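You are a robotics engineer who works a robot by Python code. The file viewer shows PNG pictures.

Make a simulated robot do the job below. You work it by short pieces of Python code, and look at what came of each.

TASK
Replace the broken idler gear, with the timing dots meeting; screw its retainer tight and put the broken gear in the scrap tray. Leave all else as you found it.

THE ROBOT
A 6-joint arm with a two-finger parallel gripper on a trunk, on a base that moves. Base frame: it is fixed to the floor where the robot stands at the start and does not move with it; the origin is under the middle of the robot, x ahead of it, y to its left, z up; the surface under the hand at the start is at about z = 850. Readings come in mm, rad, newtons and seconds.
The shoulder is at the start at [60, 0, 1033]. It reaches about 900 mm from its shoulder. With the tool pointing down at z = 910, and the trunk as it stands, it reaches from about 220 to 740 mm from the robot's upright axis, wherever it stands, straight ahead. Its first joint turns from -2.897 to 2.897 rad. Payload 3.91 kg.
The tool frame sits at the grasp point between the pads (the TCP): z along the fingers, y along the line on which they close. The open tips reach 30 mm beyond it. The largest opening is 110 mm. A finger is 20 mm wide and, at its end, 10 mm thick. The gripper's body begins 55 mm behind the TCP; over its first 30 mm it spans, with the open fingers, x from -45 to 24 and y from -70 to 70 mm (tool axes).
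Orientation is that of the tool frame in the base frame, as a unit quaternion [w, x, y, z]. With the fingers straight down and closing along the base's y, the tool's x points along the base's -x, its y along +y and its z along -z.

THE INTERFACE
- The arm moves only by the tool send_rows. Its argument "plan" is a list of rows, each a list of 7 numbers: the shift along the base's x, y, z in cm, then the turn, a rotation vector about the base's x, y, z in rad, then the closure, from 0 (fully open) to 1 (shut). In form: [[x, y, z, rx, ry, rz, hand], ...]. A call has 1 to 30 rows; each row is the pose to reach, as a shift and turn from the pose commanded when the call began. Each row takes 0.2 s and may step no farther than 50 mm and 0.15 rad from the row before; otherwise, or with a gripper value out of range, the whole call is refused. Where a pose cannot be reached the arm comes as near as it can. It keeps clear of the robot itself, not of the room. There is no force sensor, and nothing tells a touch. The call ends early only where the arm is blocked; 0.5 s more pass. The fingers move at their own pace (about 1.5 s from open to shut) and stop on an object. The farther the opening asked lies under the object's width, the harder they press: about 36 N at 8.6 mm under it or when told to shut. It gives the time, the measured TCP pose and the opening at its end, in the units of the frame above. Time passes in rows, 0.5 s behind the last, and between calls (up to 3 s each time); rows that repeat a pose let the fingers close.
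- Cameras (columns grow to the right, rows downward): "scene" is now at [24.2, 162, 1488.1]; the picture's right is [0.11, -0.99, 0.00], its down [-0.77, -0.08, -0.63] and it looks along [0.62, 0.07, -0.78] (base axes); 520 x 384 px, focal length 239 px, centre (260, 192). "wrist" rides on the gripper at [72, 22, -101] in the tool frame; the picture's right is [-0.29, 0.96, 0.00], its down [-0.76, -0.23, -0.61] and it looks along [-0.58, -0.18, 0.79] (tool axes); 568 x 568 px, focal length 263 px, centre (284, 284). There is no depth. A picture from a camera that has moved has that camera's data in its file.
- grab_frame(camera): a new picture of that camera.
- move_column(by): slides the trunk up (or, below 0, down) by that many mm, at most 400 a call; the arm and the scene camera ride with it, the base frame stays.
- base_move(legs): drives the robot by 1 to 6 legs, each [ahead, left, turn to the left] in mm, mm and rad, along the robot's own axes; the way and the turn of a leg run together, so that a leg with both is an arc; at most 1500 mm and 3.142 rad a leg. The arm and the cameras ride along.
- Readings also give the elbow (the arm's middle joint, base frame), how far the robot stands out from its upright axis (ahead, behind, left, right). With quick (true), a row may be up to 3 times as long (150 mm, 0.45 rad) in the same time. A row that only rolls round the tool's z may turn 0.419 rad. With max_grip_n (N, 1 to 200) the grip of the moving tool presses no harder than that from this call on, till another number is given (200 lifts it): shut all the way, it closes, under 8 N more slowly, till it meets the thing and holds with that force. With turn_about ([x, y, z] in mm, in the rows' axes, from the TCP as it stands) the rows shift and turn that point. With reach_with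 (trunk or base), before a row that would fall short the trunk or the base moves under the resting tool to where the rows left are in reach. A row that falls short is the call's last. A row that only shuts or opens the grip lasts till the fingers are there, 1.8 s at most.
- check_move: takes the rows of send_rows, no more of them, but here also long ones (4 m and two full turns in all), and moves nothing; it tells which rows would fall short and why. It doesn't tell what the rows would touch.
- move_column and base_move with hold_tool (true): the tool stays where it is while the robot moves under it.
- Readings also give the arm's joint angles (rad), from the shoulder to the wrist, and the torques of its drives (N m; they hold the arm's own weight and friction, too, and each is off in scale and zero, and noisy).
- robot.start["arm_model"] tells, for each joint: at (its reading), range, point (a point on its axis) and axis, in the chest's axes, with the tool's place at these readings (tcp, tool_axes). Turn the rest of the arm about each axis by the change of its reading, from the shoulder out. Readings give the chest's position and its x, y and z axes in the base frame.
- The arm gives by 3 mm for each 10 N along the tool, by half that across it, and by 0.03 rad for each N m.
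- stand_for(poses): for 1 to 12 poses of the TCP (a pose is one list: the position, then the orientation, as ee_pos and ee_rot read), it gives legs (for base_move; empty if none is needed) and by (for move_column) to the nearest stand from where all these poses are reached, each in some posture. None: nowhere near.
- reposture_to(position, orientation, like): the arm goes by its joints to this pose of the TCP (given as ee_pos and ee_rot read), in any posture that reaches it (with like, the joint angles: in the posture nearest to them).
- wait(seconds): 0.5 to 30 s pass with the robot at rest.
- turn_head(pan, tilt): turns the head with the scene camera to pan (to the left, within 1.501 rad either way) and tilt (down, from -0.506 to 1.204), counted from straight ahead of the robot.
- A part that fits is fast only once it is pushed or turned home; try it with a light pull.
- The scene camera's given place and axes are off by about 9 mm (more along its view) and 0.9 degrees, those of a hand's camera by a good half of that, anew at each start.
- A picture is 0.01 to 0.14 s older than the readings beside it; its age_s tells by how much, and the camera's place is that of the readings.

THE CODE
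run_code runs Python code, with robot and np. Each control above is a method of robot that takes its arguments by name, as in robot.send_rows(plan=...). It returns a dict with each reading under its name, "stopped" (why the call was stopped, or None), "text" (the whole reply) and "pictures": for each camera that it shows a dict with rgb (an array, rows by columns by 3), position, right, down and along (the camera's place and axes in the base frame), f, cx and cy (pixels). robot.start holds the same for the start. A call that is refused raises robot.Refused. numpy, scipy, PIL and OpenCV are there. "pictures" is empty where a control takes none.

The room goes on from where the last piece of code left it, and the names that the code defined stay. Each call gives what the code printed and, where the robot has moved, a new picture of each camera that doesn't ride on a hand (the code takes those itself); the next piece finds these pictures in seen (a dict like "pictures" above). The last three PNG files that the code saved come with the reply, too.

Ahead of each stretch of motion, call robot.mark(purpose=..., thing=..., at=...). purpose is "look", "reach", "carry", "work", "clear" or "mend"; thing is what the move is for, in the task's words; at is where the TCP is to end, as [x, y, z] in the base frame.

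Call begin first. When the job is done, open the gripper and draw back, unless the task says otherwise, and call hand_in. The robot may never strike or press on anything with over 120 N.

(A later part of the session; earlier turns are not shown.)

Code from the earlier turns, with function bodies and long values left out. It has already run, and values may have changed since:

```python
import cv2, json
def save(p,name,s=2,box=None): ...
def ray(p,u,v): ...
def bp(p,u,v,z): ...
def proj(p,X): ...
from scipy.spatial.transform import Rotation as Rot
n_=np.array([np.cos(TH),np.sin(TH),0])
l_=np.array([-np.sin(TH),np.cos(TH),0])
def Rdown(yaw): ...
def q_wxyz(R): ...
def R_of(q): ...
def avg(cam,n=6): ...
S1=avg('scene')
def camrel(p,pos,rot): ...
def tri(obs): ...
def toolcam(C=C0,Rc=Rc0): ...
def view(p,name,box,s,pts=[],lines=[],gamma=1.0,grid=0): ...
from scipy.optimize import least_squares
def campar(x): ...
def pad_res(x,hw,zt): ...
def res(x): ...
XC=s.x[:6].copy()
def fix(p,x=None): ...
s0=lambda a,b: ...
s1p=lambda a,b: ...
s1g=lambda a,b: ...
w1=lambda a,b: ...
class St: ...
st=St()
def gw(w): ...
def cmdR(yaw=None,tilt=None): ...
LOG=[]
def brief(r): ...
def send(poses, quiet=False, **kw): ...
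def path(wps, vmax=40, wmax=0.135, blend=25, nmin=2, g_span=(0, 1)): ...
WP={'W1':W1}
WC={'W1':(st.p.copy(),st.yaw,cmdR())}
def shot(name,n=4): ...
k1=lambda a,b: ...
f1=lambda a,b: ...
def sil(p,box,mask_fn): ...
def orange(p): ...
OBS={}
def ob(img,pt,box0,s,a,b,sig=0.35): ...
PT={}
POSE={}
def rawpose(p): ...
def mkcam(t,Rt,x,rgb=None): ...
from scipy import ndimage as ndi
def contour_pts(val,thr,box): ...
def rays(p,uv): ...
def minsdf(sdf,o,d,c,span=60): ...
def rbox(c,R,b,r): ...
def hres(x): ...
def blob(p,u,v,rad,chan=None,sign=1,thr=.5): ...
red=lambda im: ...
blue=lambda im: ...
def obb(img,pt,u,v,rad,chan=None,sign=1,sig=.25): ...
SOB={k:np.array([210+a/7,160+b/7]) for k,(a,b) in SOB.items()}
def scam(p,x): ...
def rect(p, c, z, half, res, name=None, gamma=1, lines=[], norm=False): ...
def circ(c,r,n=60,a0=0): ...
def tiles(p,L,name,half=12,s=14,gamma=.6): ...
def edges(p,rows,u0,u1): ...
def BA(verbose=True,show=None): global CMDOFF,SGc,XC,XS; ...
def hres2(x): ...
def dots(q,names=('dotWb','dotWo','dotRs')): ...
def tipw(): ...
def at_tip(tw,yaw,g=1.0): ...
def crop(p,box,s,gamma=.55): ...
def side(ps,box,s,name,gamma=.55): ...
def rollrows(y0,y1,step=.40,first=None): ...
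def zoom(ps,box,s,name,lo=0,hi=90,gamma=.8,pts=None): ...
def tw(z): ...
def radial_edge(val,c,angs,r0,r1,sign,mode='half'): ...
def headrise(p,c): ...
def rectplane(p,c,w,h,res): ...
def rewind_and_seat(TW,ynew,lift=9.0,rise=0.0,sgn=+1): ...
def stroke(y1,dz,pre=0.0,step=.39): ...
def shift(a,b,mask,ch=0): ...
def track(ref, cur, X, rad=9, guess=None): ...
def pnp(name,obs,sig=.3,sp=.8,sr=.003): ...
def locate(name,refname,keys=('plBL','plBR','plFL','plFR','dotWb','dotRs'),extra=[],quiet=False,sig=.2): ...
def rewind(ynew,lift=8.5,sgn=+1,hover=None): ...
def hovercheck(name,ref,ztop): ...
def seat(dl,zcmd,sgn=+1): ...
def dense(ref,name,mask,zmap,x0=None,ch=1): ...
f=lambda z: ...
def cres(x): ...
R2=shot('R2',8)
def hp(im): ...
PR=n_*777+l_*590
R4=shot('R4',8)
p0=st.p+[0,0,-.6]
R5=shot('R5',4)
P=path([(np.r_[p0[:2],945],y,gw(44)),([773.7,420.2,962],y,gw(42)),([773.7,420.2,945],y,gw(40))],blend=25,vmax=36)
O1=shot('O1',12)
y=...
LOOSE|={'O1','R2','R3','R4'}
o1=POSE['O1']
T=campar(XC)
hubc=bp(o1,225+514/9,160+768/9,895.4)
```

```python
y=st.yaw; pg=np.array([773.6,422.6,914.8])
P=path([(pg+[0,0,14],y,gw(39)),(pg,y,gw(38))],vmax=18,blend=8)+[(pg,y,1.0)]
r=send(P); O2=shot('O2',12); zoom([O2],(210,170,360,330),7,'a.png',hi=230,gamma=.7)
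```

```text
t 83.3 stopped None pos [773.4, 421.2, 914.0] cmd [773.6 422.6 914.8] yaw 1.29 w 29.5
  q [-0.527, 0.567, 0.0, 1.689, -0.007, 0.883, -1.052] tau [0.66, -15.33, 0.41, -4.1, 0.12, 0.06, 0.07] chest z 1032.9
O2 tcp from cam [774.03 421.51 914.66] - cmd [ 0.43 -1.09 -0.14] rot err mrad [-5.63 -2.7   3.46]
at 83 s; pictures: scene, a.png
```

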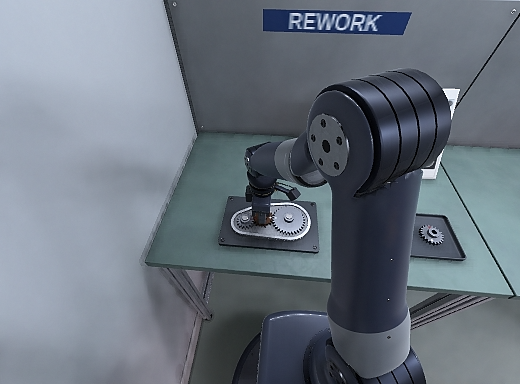

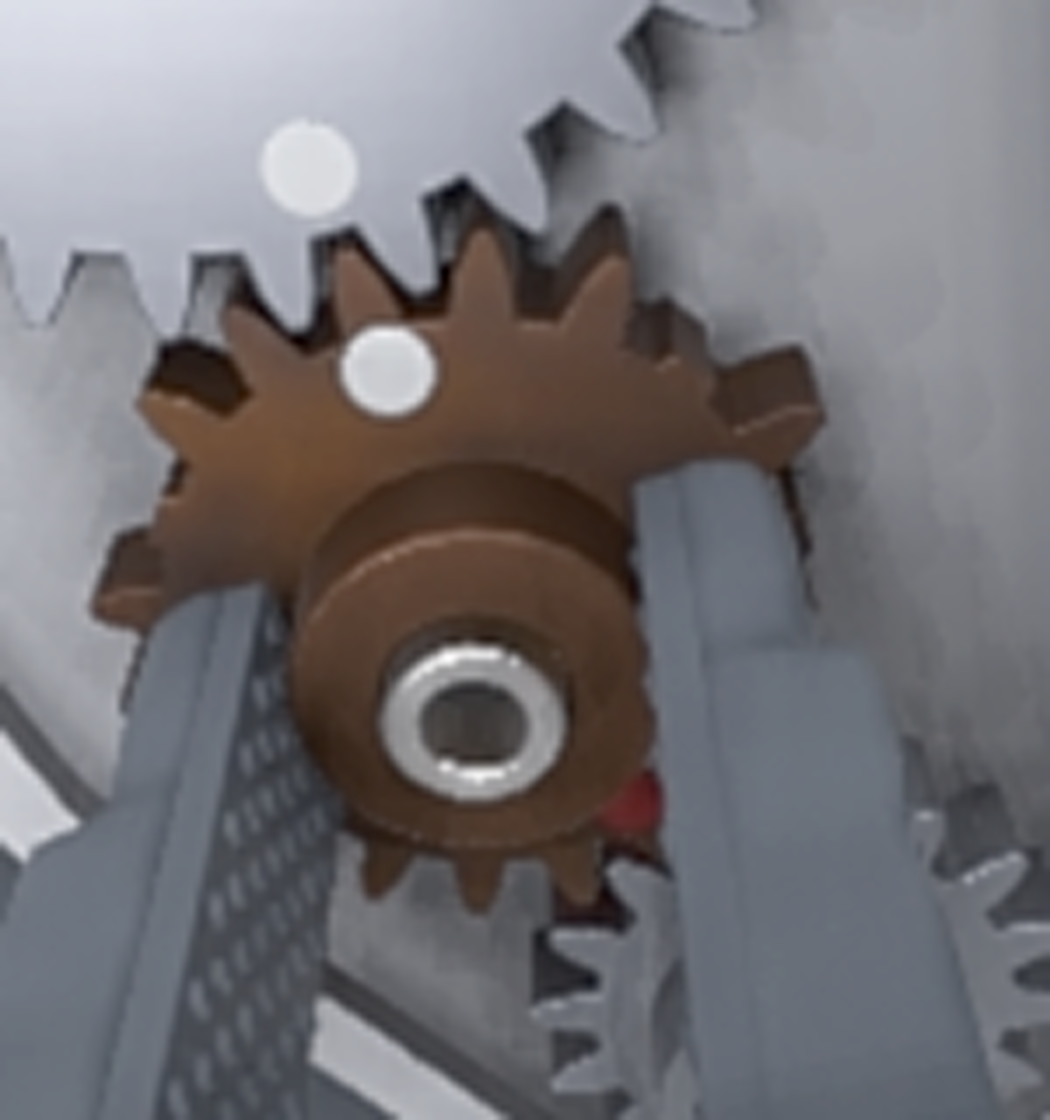

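```python
robot.mark(purpose='carry',thing='broken idler gear to the scrap tray',at=[1030,322,896])
p0=st.p.copy(); y=st.yaw
r=send([(p0+[0,0,z],y,1) for z in (3,8,15,24,34,42)]); O3=shot('O3',12); zoom([O3],(200,130,370,330),6,'a.png',hi=230,gamma=.7)
```

```text
t 85.0 stopped None pos [773.5, 420.9, 956.2] cmd [773.6 422.6 956.8] yaw 1.29 w 29.0
  q [-0.527, 0.489, 0.0, 1.653, -0.007, 0.998, -1.054] tau [0.28, -15.71, 0.39, -6.08, 0.11, 0.16, 0.11] chest z 1032.9
O3 tcp from cam [773.35 420.46 956.43] - cmd [-0.25 -2.14 -0.37] rot err mrad [-5.82 -2.43  2.64]
at 85 s; pictures: scene, a.png
```

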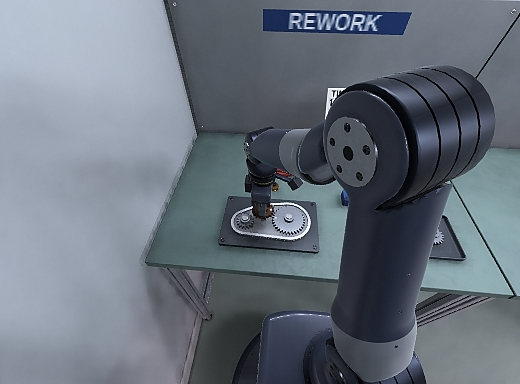

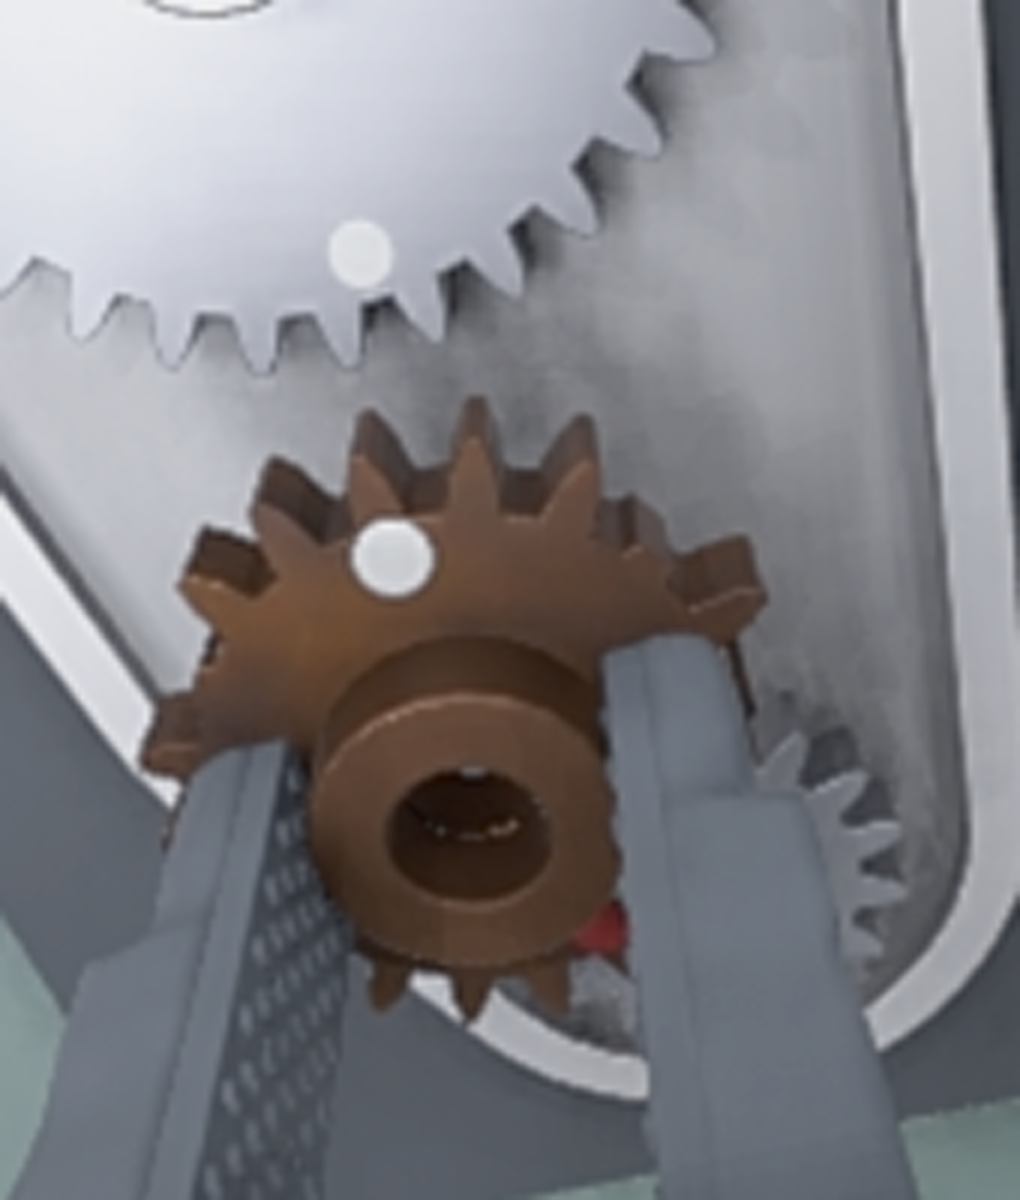

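```python
zt=914.5-882.8
a=bp(T,200+478/6,130+440/6,zt); print(a)
for dz in (8,10,12,14): print(dz,(proj(T,a+[0,0,dz])-[200,130])*6)
y=st.yaw; PS=np.array([1030,322.])
P=path([([800,412,965],y,1),(np.r_[PS,950],y-.05,1),(np.r_[PS,912],y-.05,1)],blend=35,vmax=40)
print(send(P+[(np.r_[PS,895],y-.05,1)],check=True)['text'])
r=send(P); O4=shot('O4',6); save(O4,'a.png',2)
```

```text
[30.94 10.   31.7 ]
8 [479.   406.99]
10 [479.24 399.21]
12 [479.47 391.6 ]
14 [479.7  384.16]
every row is in reach
t 87.6 stopped None pos [1027.6, 320.0, 911.4] cmd [1030.  322.  912.] yaw 1.24 w 29.0
  q [-0.283, 1.19, 0.0, 0.529, -0.002, 1.422, -1.251] tau [0.68, -28.67, 0.15, -7.75, 0.12, -0.01, 0.06] chest z 1033.1
O4 tcp from cam [1027.64  319.06  911.75] - cmd [-2.36 -2.94 -0.25] rot err mrad [-3.58  0.65  4.14]
at 88 s; pictures: scene, a.png
```

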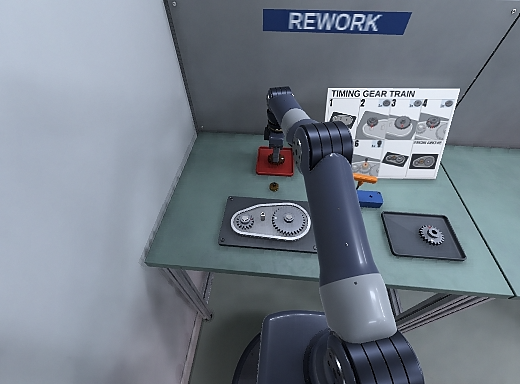

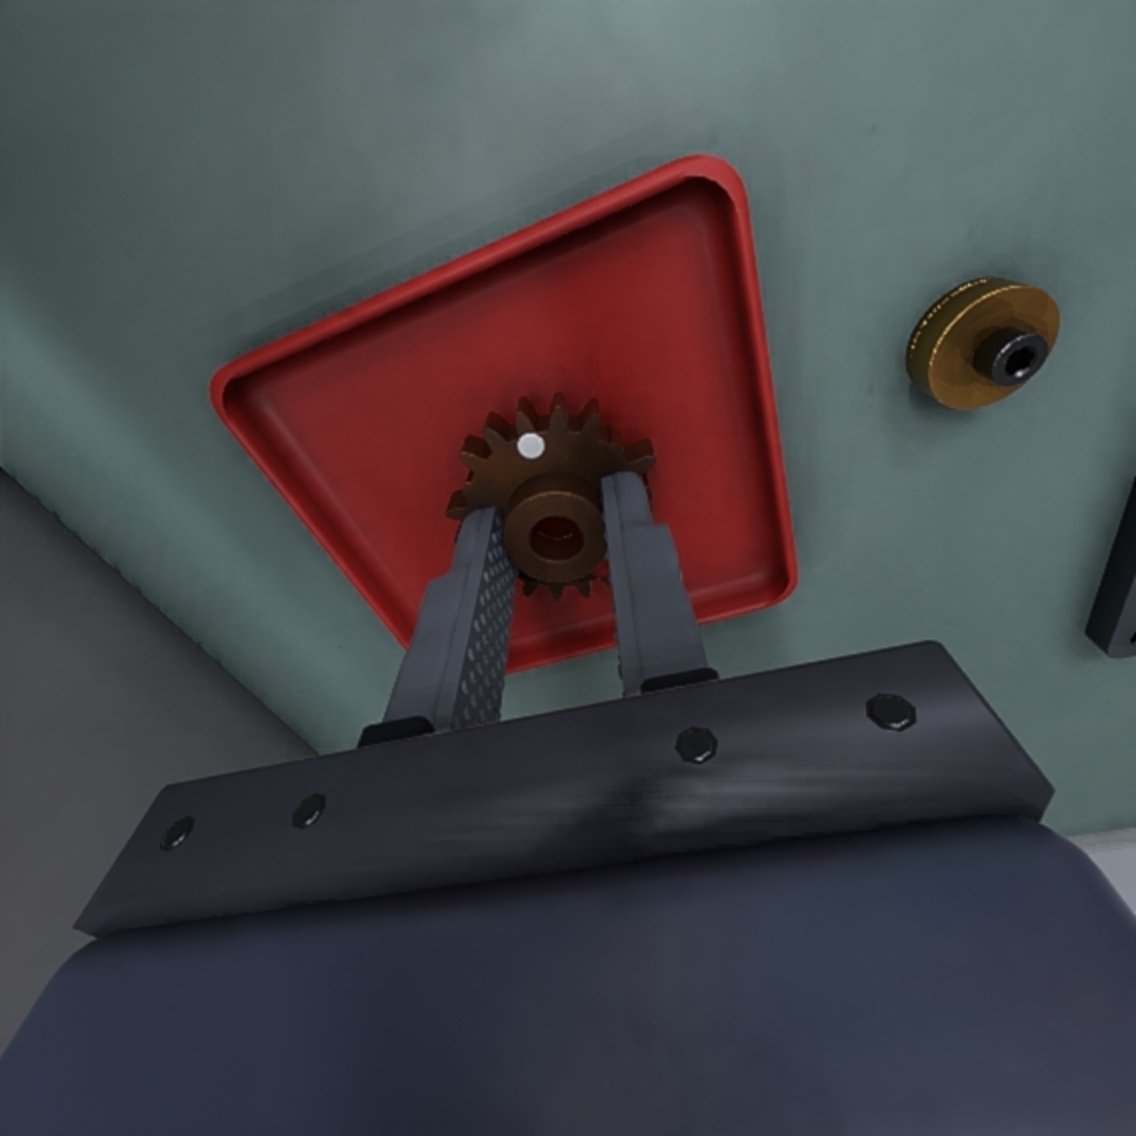

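```python
y=st.yaw; f=lambda z:np.r_[PS,z]
r=send([(f(903),y,1),(f(898),y,1),(f(895.5),y,1),(f(895.5),y,gw(42))]); O5=shot('O5',4); zoom([O4,O5],(215,180,345,310),5,'a.png',hi=200,gamma=.7)
w1p=POSE['W1']; k2p=POSE['K2']
b=blob(k2p,277.3,349.7,3,red); print(b)
Xr,e=tri([(w1p,175+572/12,172+725/12),(k2p,b[0],b[1])]); print('red',Xr,e)
for z in (863,865,867):
    rd=bp(w1p,175+572/12,172+725/12,z); wd=bp(w1p,175+438/12,172+278/12,z); hc=bp(w1p,175+449/12,172+563/12,z+11)
    print(z,rd,wd,hc,np.linalg.norm(rd-wd),np.degrees(np.arctan2(*(rd-hc)[1::-1])),np.degrees(np.arctan2(*(wd-hc)[1::-1])),np.degrees(np.arctan2(*(rd-wd)[1::-1])))
d=PT['dotRo']-PT['dotWo']; print('old',np.linalg.norm(d),np.degrees(np.arctan2(d[1],d[0])))
```

```text
t 89.2 stopped None pos [1028.5, 322.6, 896.3] cmd [1030.   322.   895.5] yaw 1.24 w 42.4
  q [-0.286, 1.208, 0.0, 0.539, -0.002, 1.395, -1.25] tau [0.92, -24.43, 0.0, -6.11, 0.17, 0.06, -0.02] chest z 1033.1
O5 tcp from cam [1028.85  321.5   896.07] - cmd [-1.15 -0.5   0.57] rot err mrad [-2.23 -0.05  1.92]
(np.float64(277.3881718528996), np.float64(349.85776166902406), np.float64(3.750375727276702))
red [656.58 -71.83 862.75] [array([ 0.1, -0.2]), array([0.1, 0.1])]
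863 [656.62 -71.95 863.  ] [615.75 -52.16 863.  ] [634.73 -65.18 874.  ] 45.41496357991581 -17.182185558994192 145.5573309025148 -25.831978002328512
865 [656.08 -70.98 865.  ] [615.49 -51.33 865.  ] [634.33 -64.22 876.  ] 45.10315171110388 -17.25713359790217 145.60999069181693 -25.831978002328455
867 [655.54 -70.02 867.  ] [615.23 -50.5  867.  ] [633.92 -63.27 878.  ] 44.79133984229184 -17.332955723344963 145.66353884262622 -25.831978002328466
old 45.40722053188969 83.51408763067302
at 89 s; pictures: scene, a.png
```

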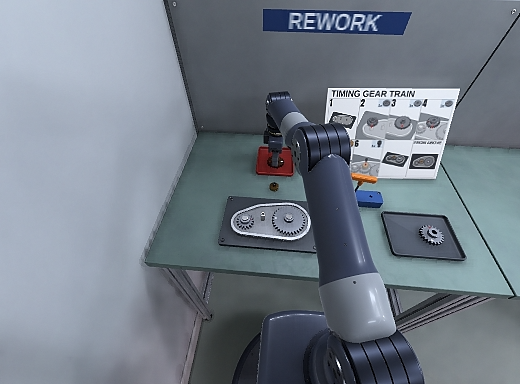

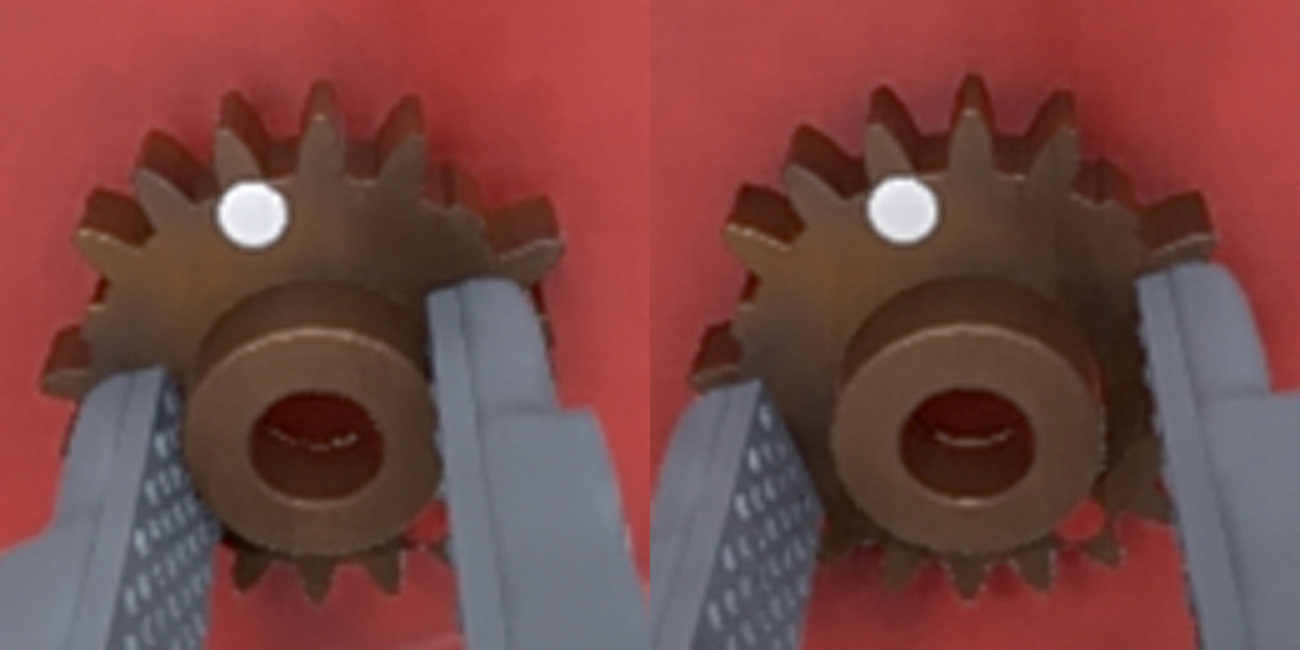

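```python
robot.mark(purpose='reach',thing='new idler gear',at=[635,-65,895])
y=st.yaw
P=path([(np.r_[PS,950],y,gw(42)),([850,285,1025],.85,gw(42)),([680,20,1025],0.0,gw(42)),([634.7,-65.2,985],-.28,gw(42)),([634.7,-65.2,940],-.31,gw(42))],blend=45,vmax=44)
print(len(P),send(P,check=True)['text'])
r=send(P); N1=shot('N1',16); save(N1,'a.png',2); zoom([N1],(225,160,340,290),9,'b.png',hi=255,gamma=1)
```

```text
17 every row is in reach
t 93.8 stopped None pos [634.4, -64.8, 939.6] cmd [634.7 -65.2 940. ] yaw -0.31 w 42.4
  q [0.686, 0.649, 0.0, 1.452, -0.002, 1.042, -0.668] tau [0.02, -17.61, 0.28, -5.46, 0.19, 0.0, 0.1] chest z 1033.3
N1 tcp from cam [634.92 -65.28 939.04] - cmd [ 0.22 -0.08 -0.96] rot err mrad [2.56 4.08 2.42]
at 94 s; pictures: scene, a.png, b.png
```

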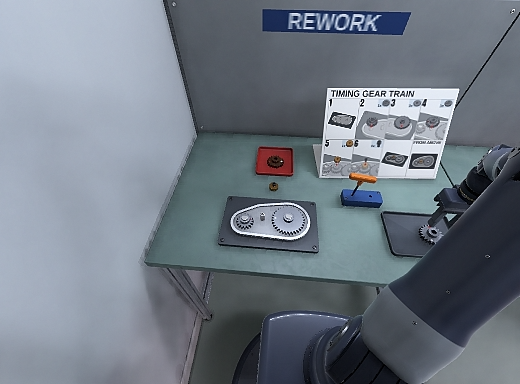

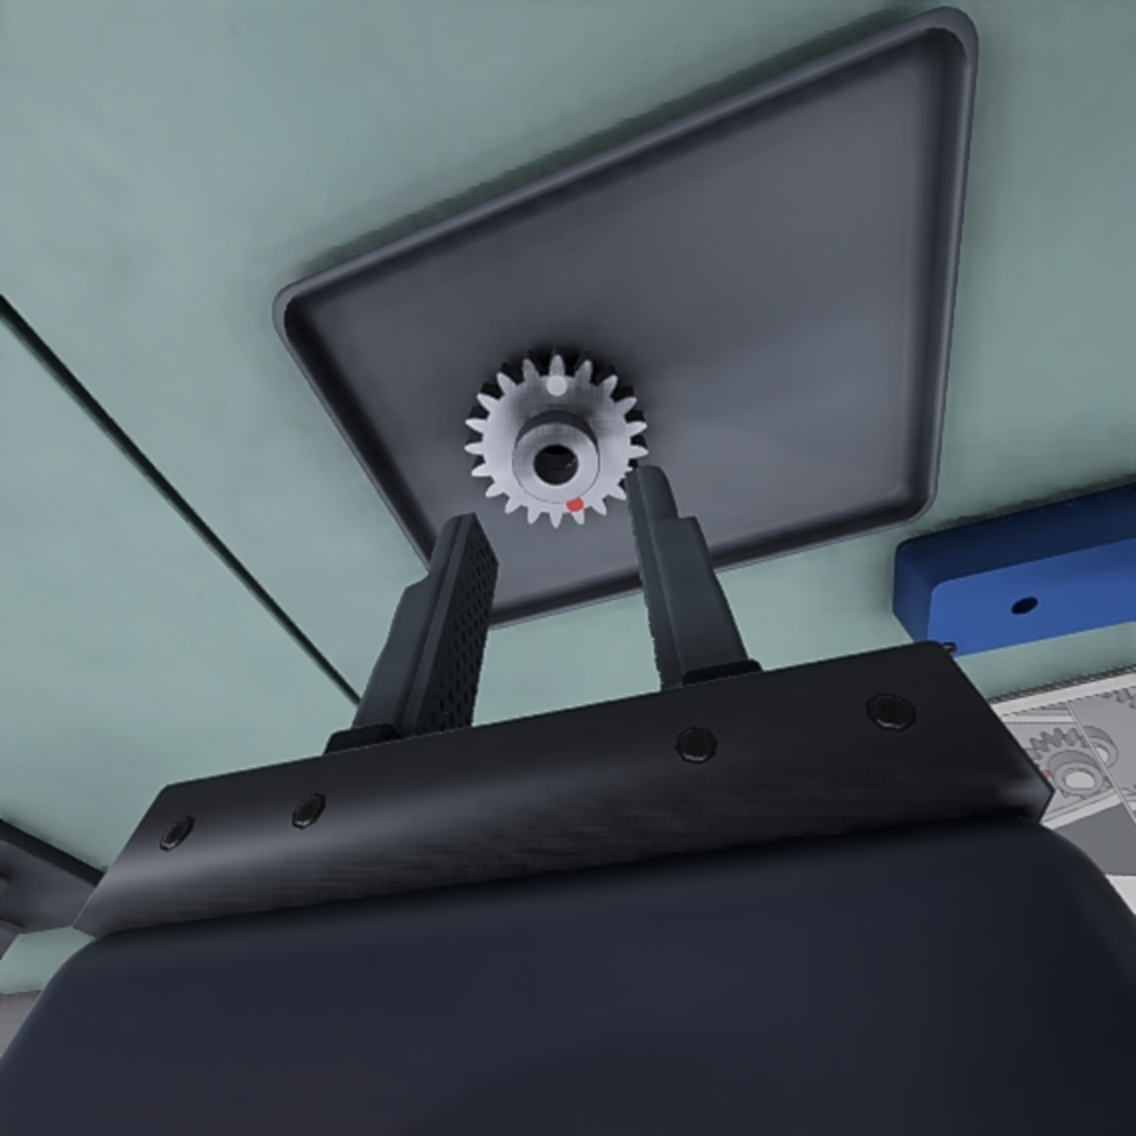

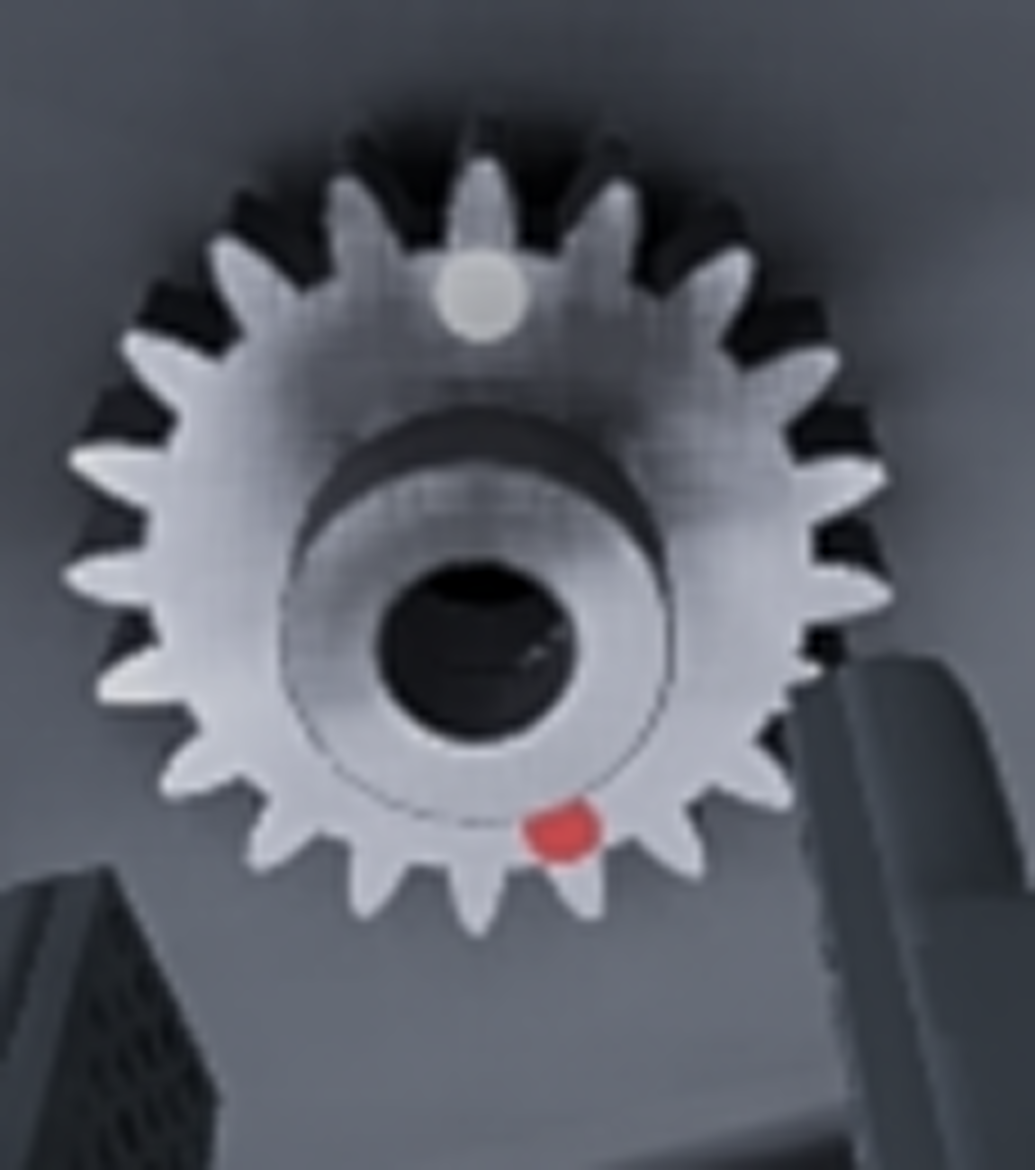

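```python
tips={0:(483,157),1:(622,178),2:(747,252),3:(837,352),4:(886,472),5:(892,595),7:(790,805),8:(700,878),9:(596,918),10:(478,937),11:(362,917),12:(255,868),13:(165,793),14:(98,697),15:(65,576),16:(70,457),17:(124,337),18:(216,240),19:(340,177)}
tipsN={k:(225+a/9,160+b/9) for k,(a,b) in tips.items()}
tipsW={k:(175+a/12,172+b/12) for k,(a,b) in {0:(430,163),1:(545,186),2:(655,243),3:(742,326),4:(795,425),5:(818,526),6:(805,622),7:(765,705),8:(695,770),9:(610,806),10:(515,818),11:(415,802),12:(317,757),13:(232,690),14:(168,602),15:(132,502),16:(130,402),17:(165,305),18:(230,228),19:(322,178)}.items()}
def gearpts(c,a,ks,r,dz=0,sgn=-1): # world frame, white tooth at angle a, index clockwise from above
    t=a+sgn*np.radians(18)*np.array(list(ks)); return np.stack([c[0]+r*np.cos(t),c[1]+r*np.sin(t),np.full(len(t),c[2]+dz)],-1)
n1=fix(WP['N1'])
def gres(x):
    c,a,Rt,rd,h=x[:3],x[3],x[4],x[5],x[6]
    nn=mkcam(n1['tcp']+x[7:10],Rot.from_rotvec(x[10:13]).as_matrix()@n1['Rt'],XC)
    o=[(proj(nn,gearpts(c,a,tipsN,Rt))-np.array(list(tipsN.values()))).ravel()/.3,(proj(w1p,gearpts(c,a,tipsW,Rt))-np.array(list(tipsW.values()))).ravel()/.5,
       (proj(nn,gearpts(c,a,[0],rd))[0]-[225+482/9,160+295/9])/.2,(proj(w1p,gearpts(c,a,[0,9],rd))-[[175+438/12,172+278/12],[175+572/12,172+725/12]]).ravel()/.3,
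       (proj(nn,c+[0,0,h])-[225+478/9,160+651/9])/.3,(proj(w1p,c+[0,0,h])-[175+449/12,172+563/12])/.3,[(rd-22.98)/.1],x[7:10]/.7,x[10:13]/.002,(proj(nn,PT['hole'])-[512.3,302.7])/.5]
    return np.concatenate(o)
s=least_squares(gres,[634.7,-65.2,863,np.radians(145.6),32.4,22.9,11,0,0,0,0,0,0]); print(s.x,np.degrees(s.x[3]),np.std(s.fun)); GN=s.x.copy()
print('tcp',n1['tcp']+GN[7:10],'gear in tool',(Rot.from_rotvec(GN[10:13]).as_matrix()@n1['Rt']).T@(GN[:3]-n1['tcp']-GN[7:10]))
```

```text
[634.82 -65.32 861.98   2.52  32.9   23.    11.65   0.3    0.92   1.27   0.    -0.     0.  ] 144.5851068019936 0.5536504047441791
tcp [635.22 -64.36 940.31] gear in tool [-0.18 -1.22 78.33]
at 94 s; pictures: none, as the robot has not moved
```

```python
y=st.yaw; pg=np.array([634.45,-66.0,894.3])
P=path([(pg+[0,0,16],y,gw(39)),(pg,y,gw(37))],vmax=22,blend=8)+[(pg,y,1.0)]
r=send(P); N2=shot('N2',12); zoom([N2],(210,170,360,330),7,'a.png',hi=255,gamma=.9)
```

```text
t 95.4 stopped None pos [634.2, -66.3, 895.9] cmd [634.45 -66.   894.3 ] yaw -0.31 w 29.3
  q [0.689, 0.728, 0.0, 1.478, -0.002, 0.939, -0.672] tau [-0.17, -15.9, 0.41, -5.34, 0.1, -0.29, 0.15] chest z 1033.4
N2 tcp from cam [634.37 -65.86 896.94] - cmd [-0.08  0.14  2.64] rot err mrad [3.02 5.35 1.95]
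at 95 s; pictures: scene, a.png
```

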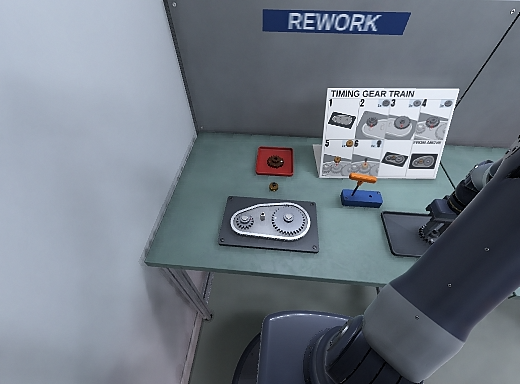

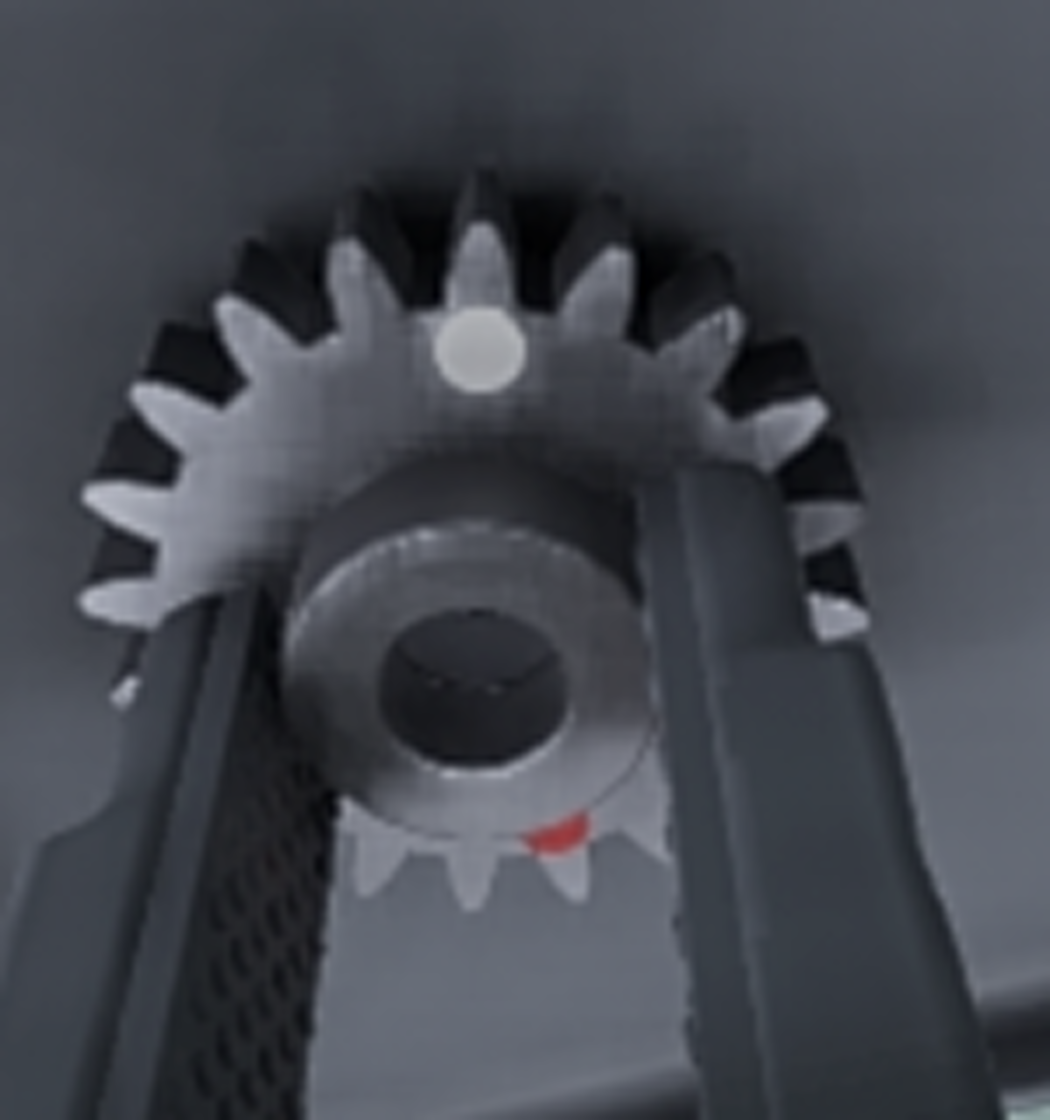

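```python
SN=avg('scene',8); side([S1,SN],(228,198,312,244),8,'a.png',.9)
def fitgear(tips,white,bore,x0=None):
    # gear in the tool frame (z down): index runs with +angle in tool axes
    def model(x):
        Rg=Rot.from_rotvec([x[4],x[5],0]).as_matrix()
        pt=lambda ks,r,dz=0:(Rg@np.stack([r*np.cos(x[3]+np.radians(18)*np.array(list(ks))),r*np.sin(x[3]+np.radians(18)*np.array(list(ks))),np.full(len(ks),-dz)])).T+x[:3]
        return pt
    def f(x):
        pt=model(x); return np.r_[(proj(T,pt(tips,x[6]))-np.array(list(tips.values()))).ravel()/.3,(proj(T,pt([0],23.0))[0]-white)/.15,(proj(T,pt([0],0,x[7]))[0]-bore)/.3,(x[6]-32.9)/.1,(x[7]-11.7)/.4,x[4:6]/.02]
    s=least_squares(f,[0,0,32,.3,0,0,32.9,11.7]); print('centre',s.x[:3],'white angle',round(np.degrees(s.x[3]),2),'tilt mrad',s.x[4:6]*1000,s.x[6:],'rms',np.std(s.fun).round(2)); return s.x
c7=lambda a,b:(210+a/7,170+b/7)
GT=fitgear({k:c7(*v) for k,v in {0:(483,221),1:(622,245),2:(740,308),3:(827,404),4:(862,515),5:(869,622),9:(580,902),10:(471,911),11:(365,896),15:(79,601),16:(82,491),17:(133,387),18:(220,296),19:(343,238)}.items()},np.array(c7(480,349)),np.array(c7(473,690)))
GO=fitgear({k:c7(*v) for k,v in {0:(346,243),1:(487,226),2:(620,256),4:(825,415),10:(588,906),11:(479,914),12:(370,900),16:(92,608),18:(139,397),19:(227,304)}.items()},np.array(c7(388,371)),np.array(c7(475,693)))
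```

```text
centre [-0.07 -0.69 33.89] white angle 18.29 tilt mrad [-2.12 -5.18] [32.87 11.81] rms 0.76
centre [-1.3  -0.65 34.84] white angle -0.33 tilt mrad [-21.29 -13.33] [32.94 11.6 ] rms 1.05
at 95 s; pictures: a.png
```

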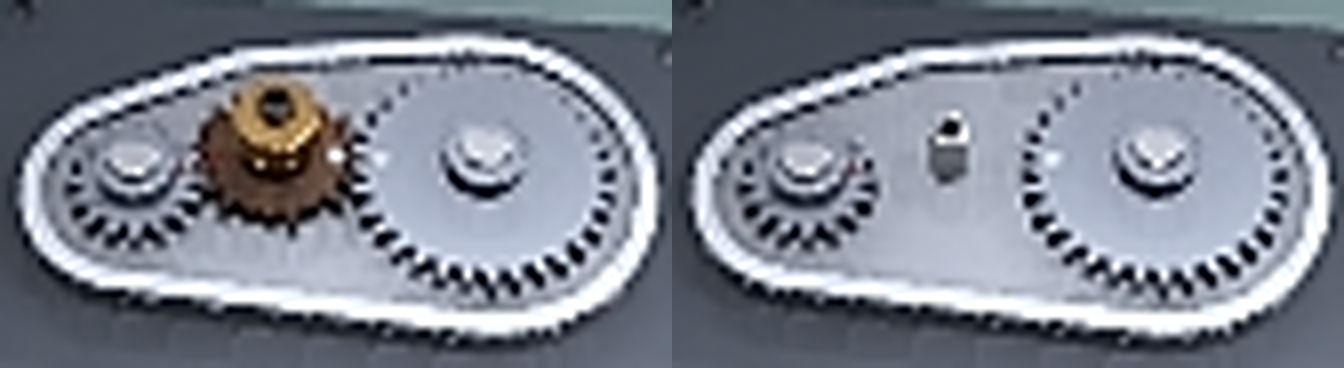

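```python
SH=np.array([773.75,419.55,898.]); AW=np.radians(254.3)
def at_gear(c,yaw,g=1.0): return (np.asarray(c,float)-Rdown(yaw).apply(GT[:3]),float(yaw),g)
ypl=AW+GT[3]-np.pi; print(ypl)
robot.mark(purpose='carry',thing='new idler gear onto its shaft',at=[774,420,917])
e=at_gear([SH[0],SH[1]+.8,898+11+7],ypl)
P=path([(np.r_[st.p[:2],965],st.yaw,1),([700,230,985],.85,1),(e[0]+[0,0,30],ypl-.05,1),e],blend=40,vmax=42,wmax=.14)
print(len(P)); r=send(P); N3=shot('N3',20); save(N3,'a.png',2); zoom([N3],(210,140,360,330),6,'b.png',hi=255,gamma=.9)
```

```text
1.6159967178417949
17
t 99.8 stopped None pos [773.9, 421.7, 949.8] cmd [773.07 420.25 949.89] yaw 1.616 w 29.3
  q [-0.524, 0.501, 0.0, 1.662, -0.005, 0.976, -1.382] tau [0.93, -16.74, 0.39, -5.66, 0.24, 0.01, 0.04] chest z 1032.5
N3 tcp from cam [772.79 420.41 949.07] - cmd [-0.27  0.15 -0.82] rot err mrad [-5.02 -1.96  0.72]
at 100 s; pictures: scene, a.png, b.png
```

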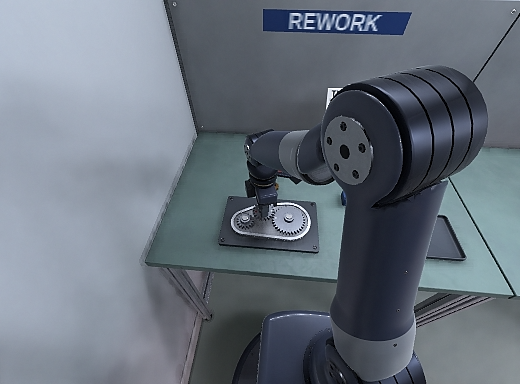

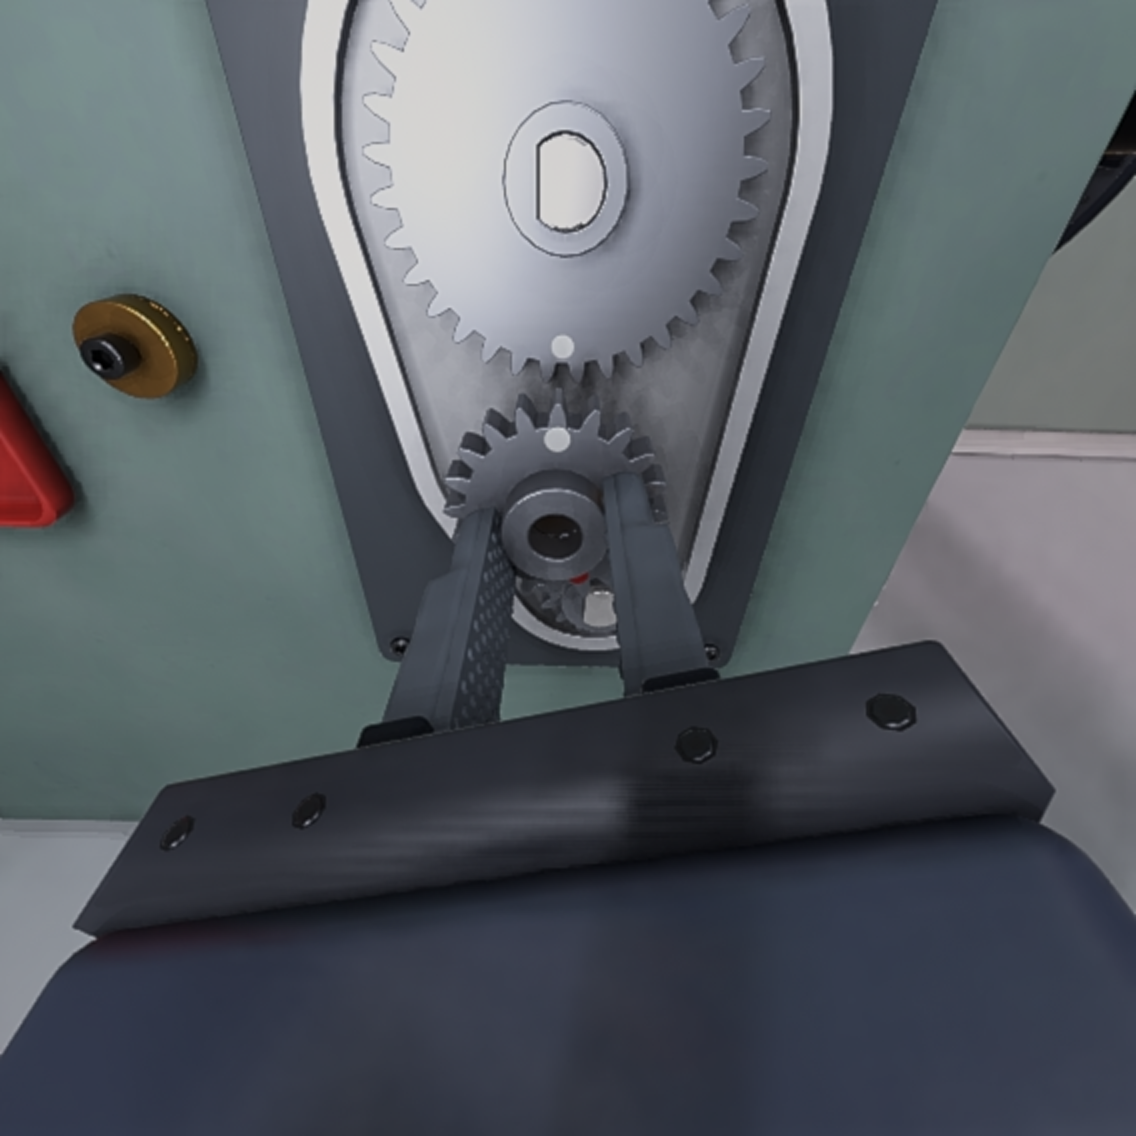

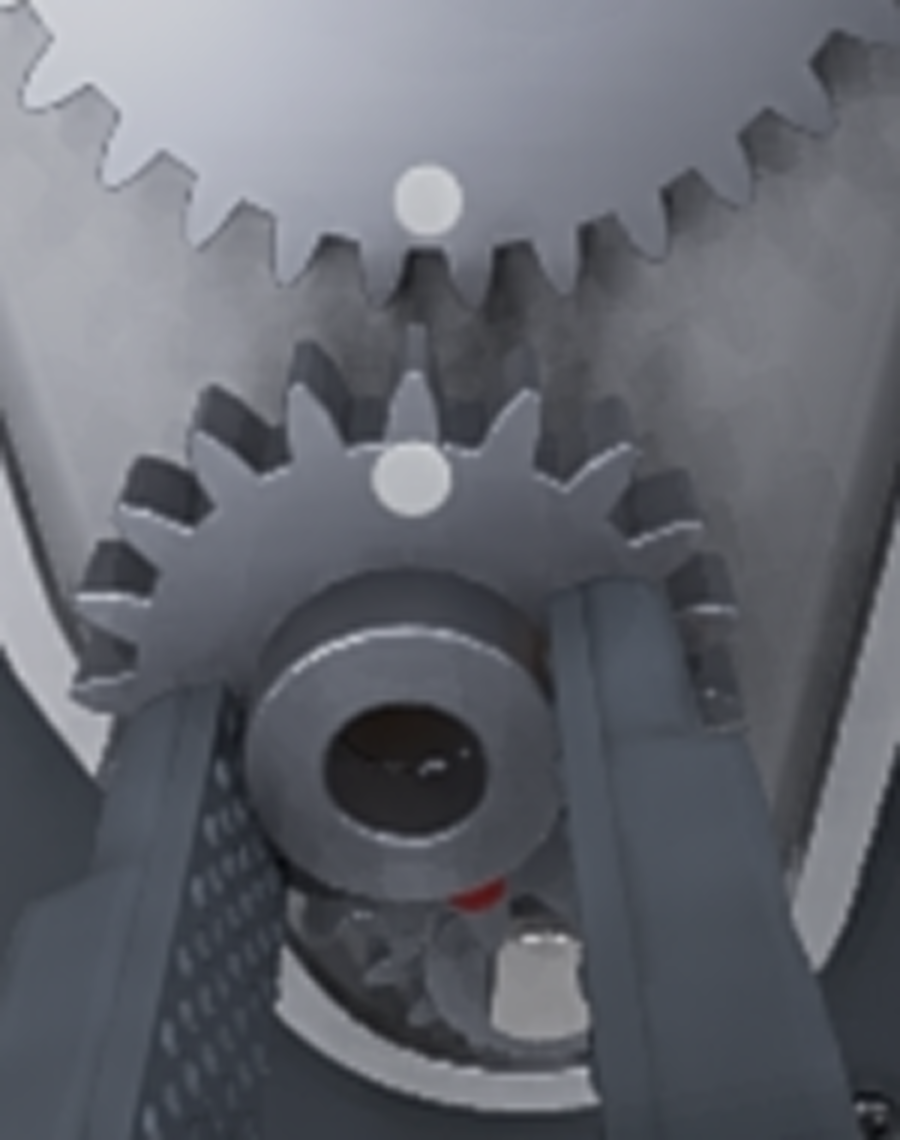

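```python
def hubfit(q,c0,z,r0=15.0):
    g=ndi.gaussian_filter(q['rgb'].astype(float).mean(2),.5); pts=[]
    for a in np.radians(np.arange(0,360,6)):
        rs=np.arange(r0-2.5,r0+2.5,.05); X=np.stack([c0[0]+rs*np.cos(a),c0[1]+rs*np.sin(a),np.full(len(rs),z)],-1); uv=proj(q,X)
        pr=ndi.map_coordinates(g,[uv[:,1]-.5,uv[:,0]-.5],order=3); d2=ndi.gaussian_filter1d(pr,6,order=2); k=np.argmax(d2[8:-8])+8; pts.append(X[k])
    pts=np.array(pts); s=least_squares(lambda x:np.hypot(*(pts[:,:2]-x[:2]).T)-x[2],[c0[0],c0[1],r0],loss='cauchy',f_scale=.12); return s.x,np.median(abs(s.fun))
c0=tri([(POSE['O1'],233.5,104.7),(POSE['G2'],351,224),(POSE['R1'],239.5,104.5)])[0]; print(c0)
for n in('R1','O1','O3','N3'):
    q=POSE[n] if n in POSE else fix(WP[n]); print(n,hubfit(q,c0,c0[2]))
```

```text
[753.07 343.7  889.57]
R1 (array([753.49, 344.59,  15.04]), np.float64(0.05994877527852349))
O1 (array([753.57, 344.45,  15.09]), np.float64(0.05108177106342637))
O3 (array([753.8 , 344.88,  15.08]), np.float64(0.06706929022052321))
N3 (array([751.9 , 345.99,  15.04]), np.float64(0.08727917231428162))
at 100 s; pictures: none, as the robot has not moved
```

```python
BIG=np.array([753.55,344.5,c0[2]])
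def hubobs(q):
    x,_=hubfit(q,BIG,BIG[2]); x,_=hubfit(q,x,BIG[2]); return proj(q,[x[0],x[1],BIG[2]])
ZG=882.8
teeth=[np.array([BIG[0]+46.5*np.cos(a),BIG[1]+46.5*np.sin(a),ZG]) for a in np.radians(74.9+11.25*np.arange(-8,9))]
def finepose(name,refname='O1',vis=lambda uv:True,verbose=True):
    cur=fix(WP[name]); ref=POSE[refname]
    for it in range(2):
        fixed=[(BIG,hubobs(cur),.12)]
        for k in('plBL','plFL'):
            t=track(POSE['R1'],cur,PT[k],rad=6)
            if t is not None and t[1]>.85: fixed.append((PT[k],t[0],.6))
        mov=[]
        for X in teeth:
            if not vis(proj(cur,X)): continue
            t=track(ref,cur,X,rad=7)
            if t is not None and t[1]>.85:
                ur=proj(ref,X); mov.append((X,t[0],.3))
        u,v=proj(cur,PT['dotWb']); b=blob(cur,u,v,9,lambda im:im[...,0]-.75*im[...,2]); b=blob(cur,b[0],b[1],9,lambda im:im[...,0]-.75*im[...,2]); mov.append((PT['dotWb'],np.array(b[:2]),.15))
        t0,R0=rawpose(WP[name]); mk=lambda x:mkcam(t0+x[:3],cv2.Rodrigues(x[3:6]*1e-3)[0]@R0,XC,WP[name]['rgb'])
        def f(x):
            q=mk(x); Rb=Rot.from_euler('z',x[6]*1e-3).as_matrix()
            return np.concatenate([(proj(q,X)-uv)/s for X,uv,s in fixed]+[(proj(q,BIG+Rb@(X-BIG))-uv)/s for X,uv,s in mov]+[x[:3]/.9,x[3:6]/2.5,[x[6]/15]])
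        s=least_squares(f,np.zeros(7),loss='soft_l1',f_scale=1.5); cur=mk(s.x)
    POSE[name]=cur
    if verbose: print(name,'fixed',len(fixed),'teeth',len(mov),'rms',np.std(s.fun).round(2),'tcp',cur['tcp'],'-cmd',cur['tcp']-WC[name][0],'rot',(Rot.from_matrix(cur['Rt'])*WC[name][2].inv()).as_rotvec()*1000,'big gear turn mrad',s.x[6].round(1))
    return cur
q=finepose('O2',vis=lambda uv:True); print('shaft in O2',bp(q,*c7(473,722),898))
cO=q['tcp']+q['Rt']@GO[:3]; print('old gear centre by fit',cO)
print('old bore ray at hub top',bp(q,*c7(475,693),894.6))
q=finepose('O3')
q=finepose('N3')
b=blob(N3,278.7,220,9); print(b,c7(480,349))
def gearstate(q):
    c=q['tcp']+q['Rt']@GT[:3]; ax=q['Rt']@Rot.from_rotvec([GT[4],GT[5],0]).apply([0,0,1.]); w=q['Rt']@[np.cos(GT[3]),np.sin(GT[3]),0]
    bot=c+11*ax; print('gear top',c,'bottom',bot,'offset to shaft',(SH-bot),'white angle',np.degrees(np.arctan2(w[1],w[0])%(2*np.pi)).round(2),'axis',ax*1000); return SH-bot
dd=gearstate(q)
```

```text
O2 fixed 1 teeth 17 rms 1.25 tcp [773.05 420.18 915.23] -cmd [-0.55 -2.42  0.43] rot [-10.43  -7.07   3.1 ] big gear turn mrad 1.4
shaft in O2 [773.61 419.63 898.  ]
old gear centre by fit [774.28 420.89 880.39]
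old bore ray at hub top [773.35 419.34 894.6 ]
O3 fixed 2 teeth 18 rms 0.6 tcp [773.06 420.09 956.37] -cmd [-0.54 -2.51 -0.43] rot [-6.65 -2.42  3.03] big gear turn mrad 0.1
N3 fixed 1 teeth 15 rms 1.99 tcp [773.92 418.92 949.52] -cmd [ 0.85 -1.33 -0.37] rot [-4.05 -1.43  1.42] big gear turn mrad -1.1
(np.float64(278.45147998416826), np.float64(219.4409631912247), np.float64(13.263705938394587)) (278.57142857142856, 219.85714285714286)
gear top [774.65 418.89 915.63] bottom [774.64 418.9  904.63] offset to shaft [-0.89  0.65 -6.63] white angle 254.38 axis [   -0.92     1.02 -1000.  ]
at 100 s; pictures: none, as the robot has not moved
```

```python
p0=st.p+[-1.05,.85,0]; y=st.yaw
r=send([(p0+[0,0,-2.5],y,1),(p0+[0,0,-5],y,1)]); N4=shot('N4',16); q=finepose('N4'); dd=gearstate(q); print(hubfit(fix(WP['N4']),BIG,BIG[2]),blob(N4,278.7,220,9))
```

```text
t 100.6 stopped None pos [771.0, 420.8, 943.8] cmd [772.02 421.1  944.89] yaw 1.616 w 29.3
  q [-0.525, 0.506, 0.0, 1.672, -0.005, 0.962, -1.381] tau [0.62, -16.01, 0.31, -6.22, 0.13, 0.14, 0.04] chest z 1032.5
N4 tcp from cam [772.4  418.56 944.02] - cmd [ 0.38 -2.55 -0.88] rot err mrad [-7.37 -2.55  0.1 ]
N4 fixed 1 teeth 15 rms 1.89 tcp [772.38 418.88 944.83] -cmd [ 0.36 -2.22 -0.06] rot [-5.25 -1.23  0.1 ] big gear turn mrad -2.0
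gear top [773.1  418.8  910.94] bottom [773.09 418.8  899.94] offset to shaft [ 0.66  0.75 -1.94] white angle 254.31 axis [   -1.13    -0.17 -1000.  ]
(array([753.09, 344.28,  15.03]), np.float64(0.040582783981363946)) (np.float64(278.4586553762219), np.float64(219.44476017276654), np.float64(13.229914915271069))
at 101 s; pictures: scene
```

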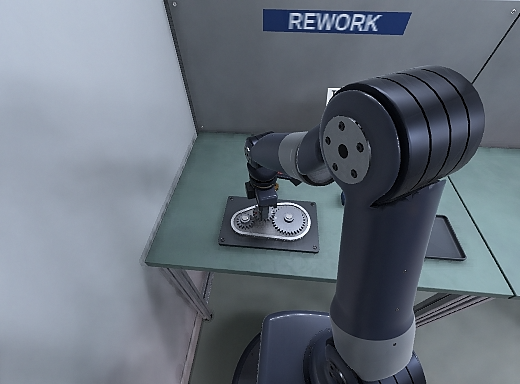

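```python
p0=st.p+[.4,1.0,0]; y=st.yaw
r=send([(p0+[0,0,-.8],y,1),(p0+[0,0,-3.3],y,1),(p0+[0,0,-6.5],y,1)]); N5=shot('N5',12); q=finepose('N5'); dd=gearstate(q); print(blob(N5,278.7,220,9))
zoom([N4,N5],(225,160,335,310),6,'b.png',hi=220,gamma=.8)
```

```text
t 101.7 stopped None pos [772.9, 422.9, 940.1] cmd [772.42 422.1  938.39] yaw 1.616 w 29.3
  q [-0.529, 0.515, 0.0, 1.674, -0.005, 0.948, -1.377] tau [0.47, -14.28, 0.37, -4.55, 0.01, 0.58, 0.07] chest z 1032.6
N5 tcp from cam [773.19 421.67 940.03] - cmd [ 0.78 -0.43  1.64] rot err mrad [-3.43 -4.04  0.85]
N5 fixed 1 teeth 14 rms 1.82 tcp [773.35 420.56 940.67] -cmd [ 0.93 -1.54  2.28] rot [-2.18 -2.35  1.13] big gear turn mrad -2.0
gear top [774.11 420.59 906.78] bottom [774.11 420.62 895.78] offset to shaft [-0.36 -1.07  2.22] white angle 254.36 axis [   -0.01     2.89 -1000.  ]
(np.float64(278.4570166231703), np.float64(219.45202399863837), np.float64(13.241188171142694))
at 102 s; pictures: scene, b.png
```

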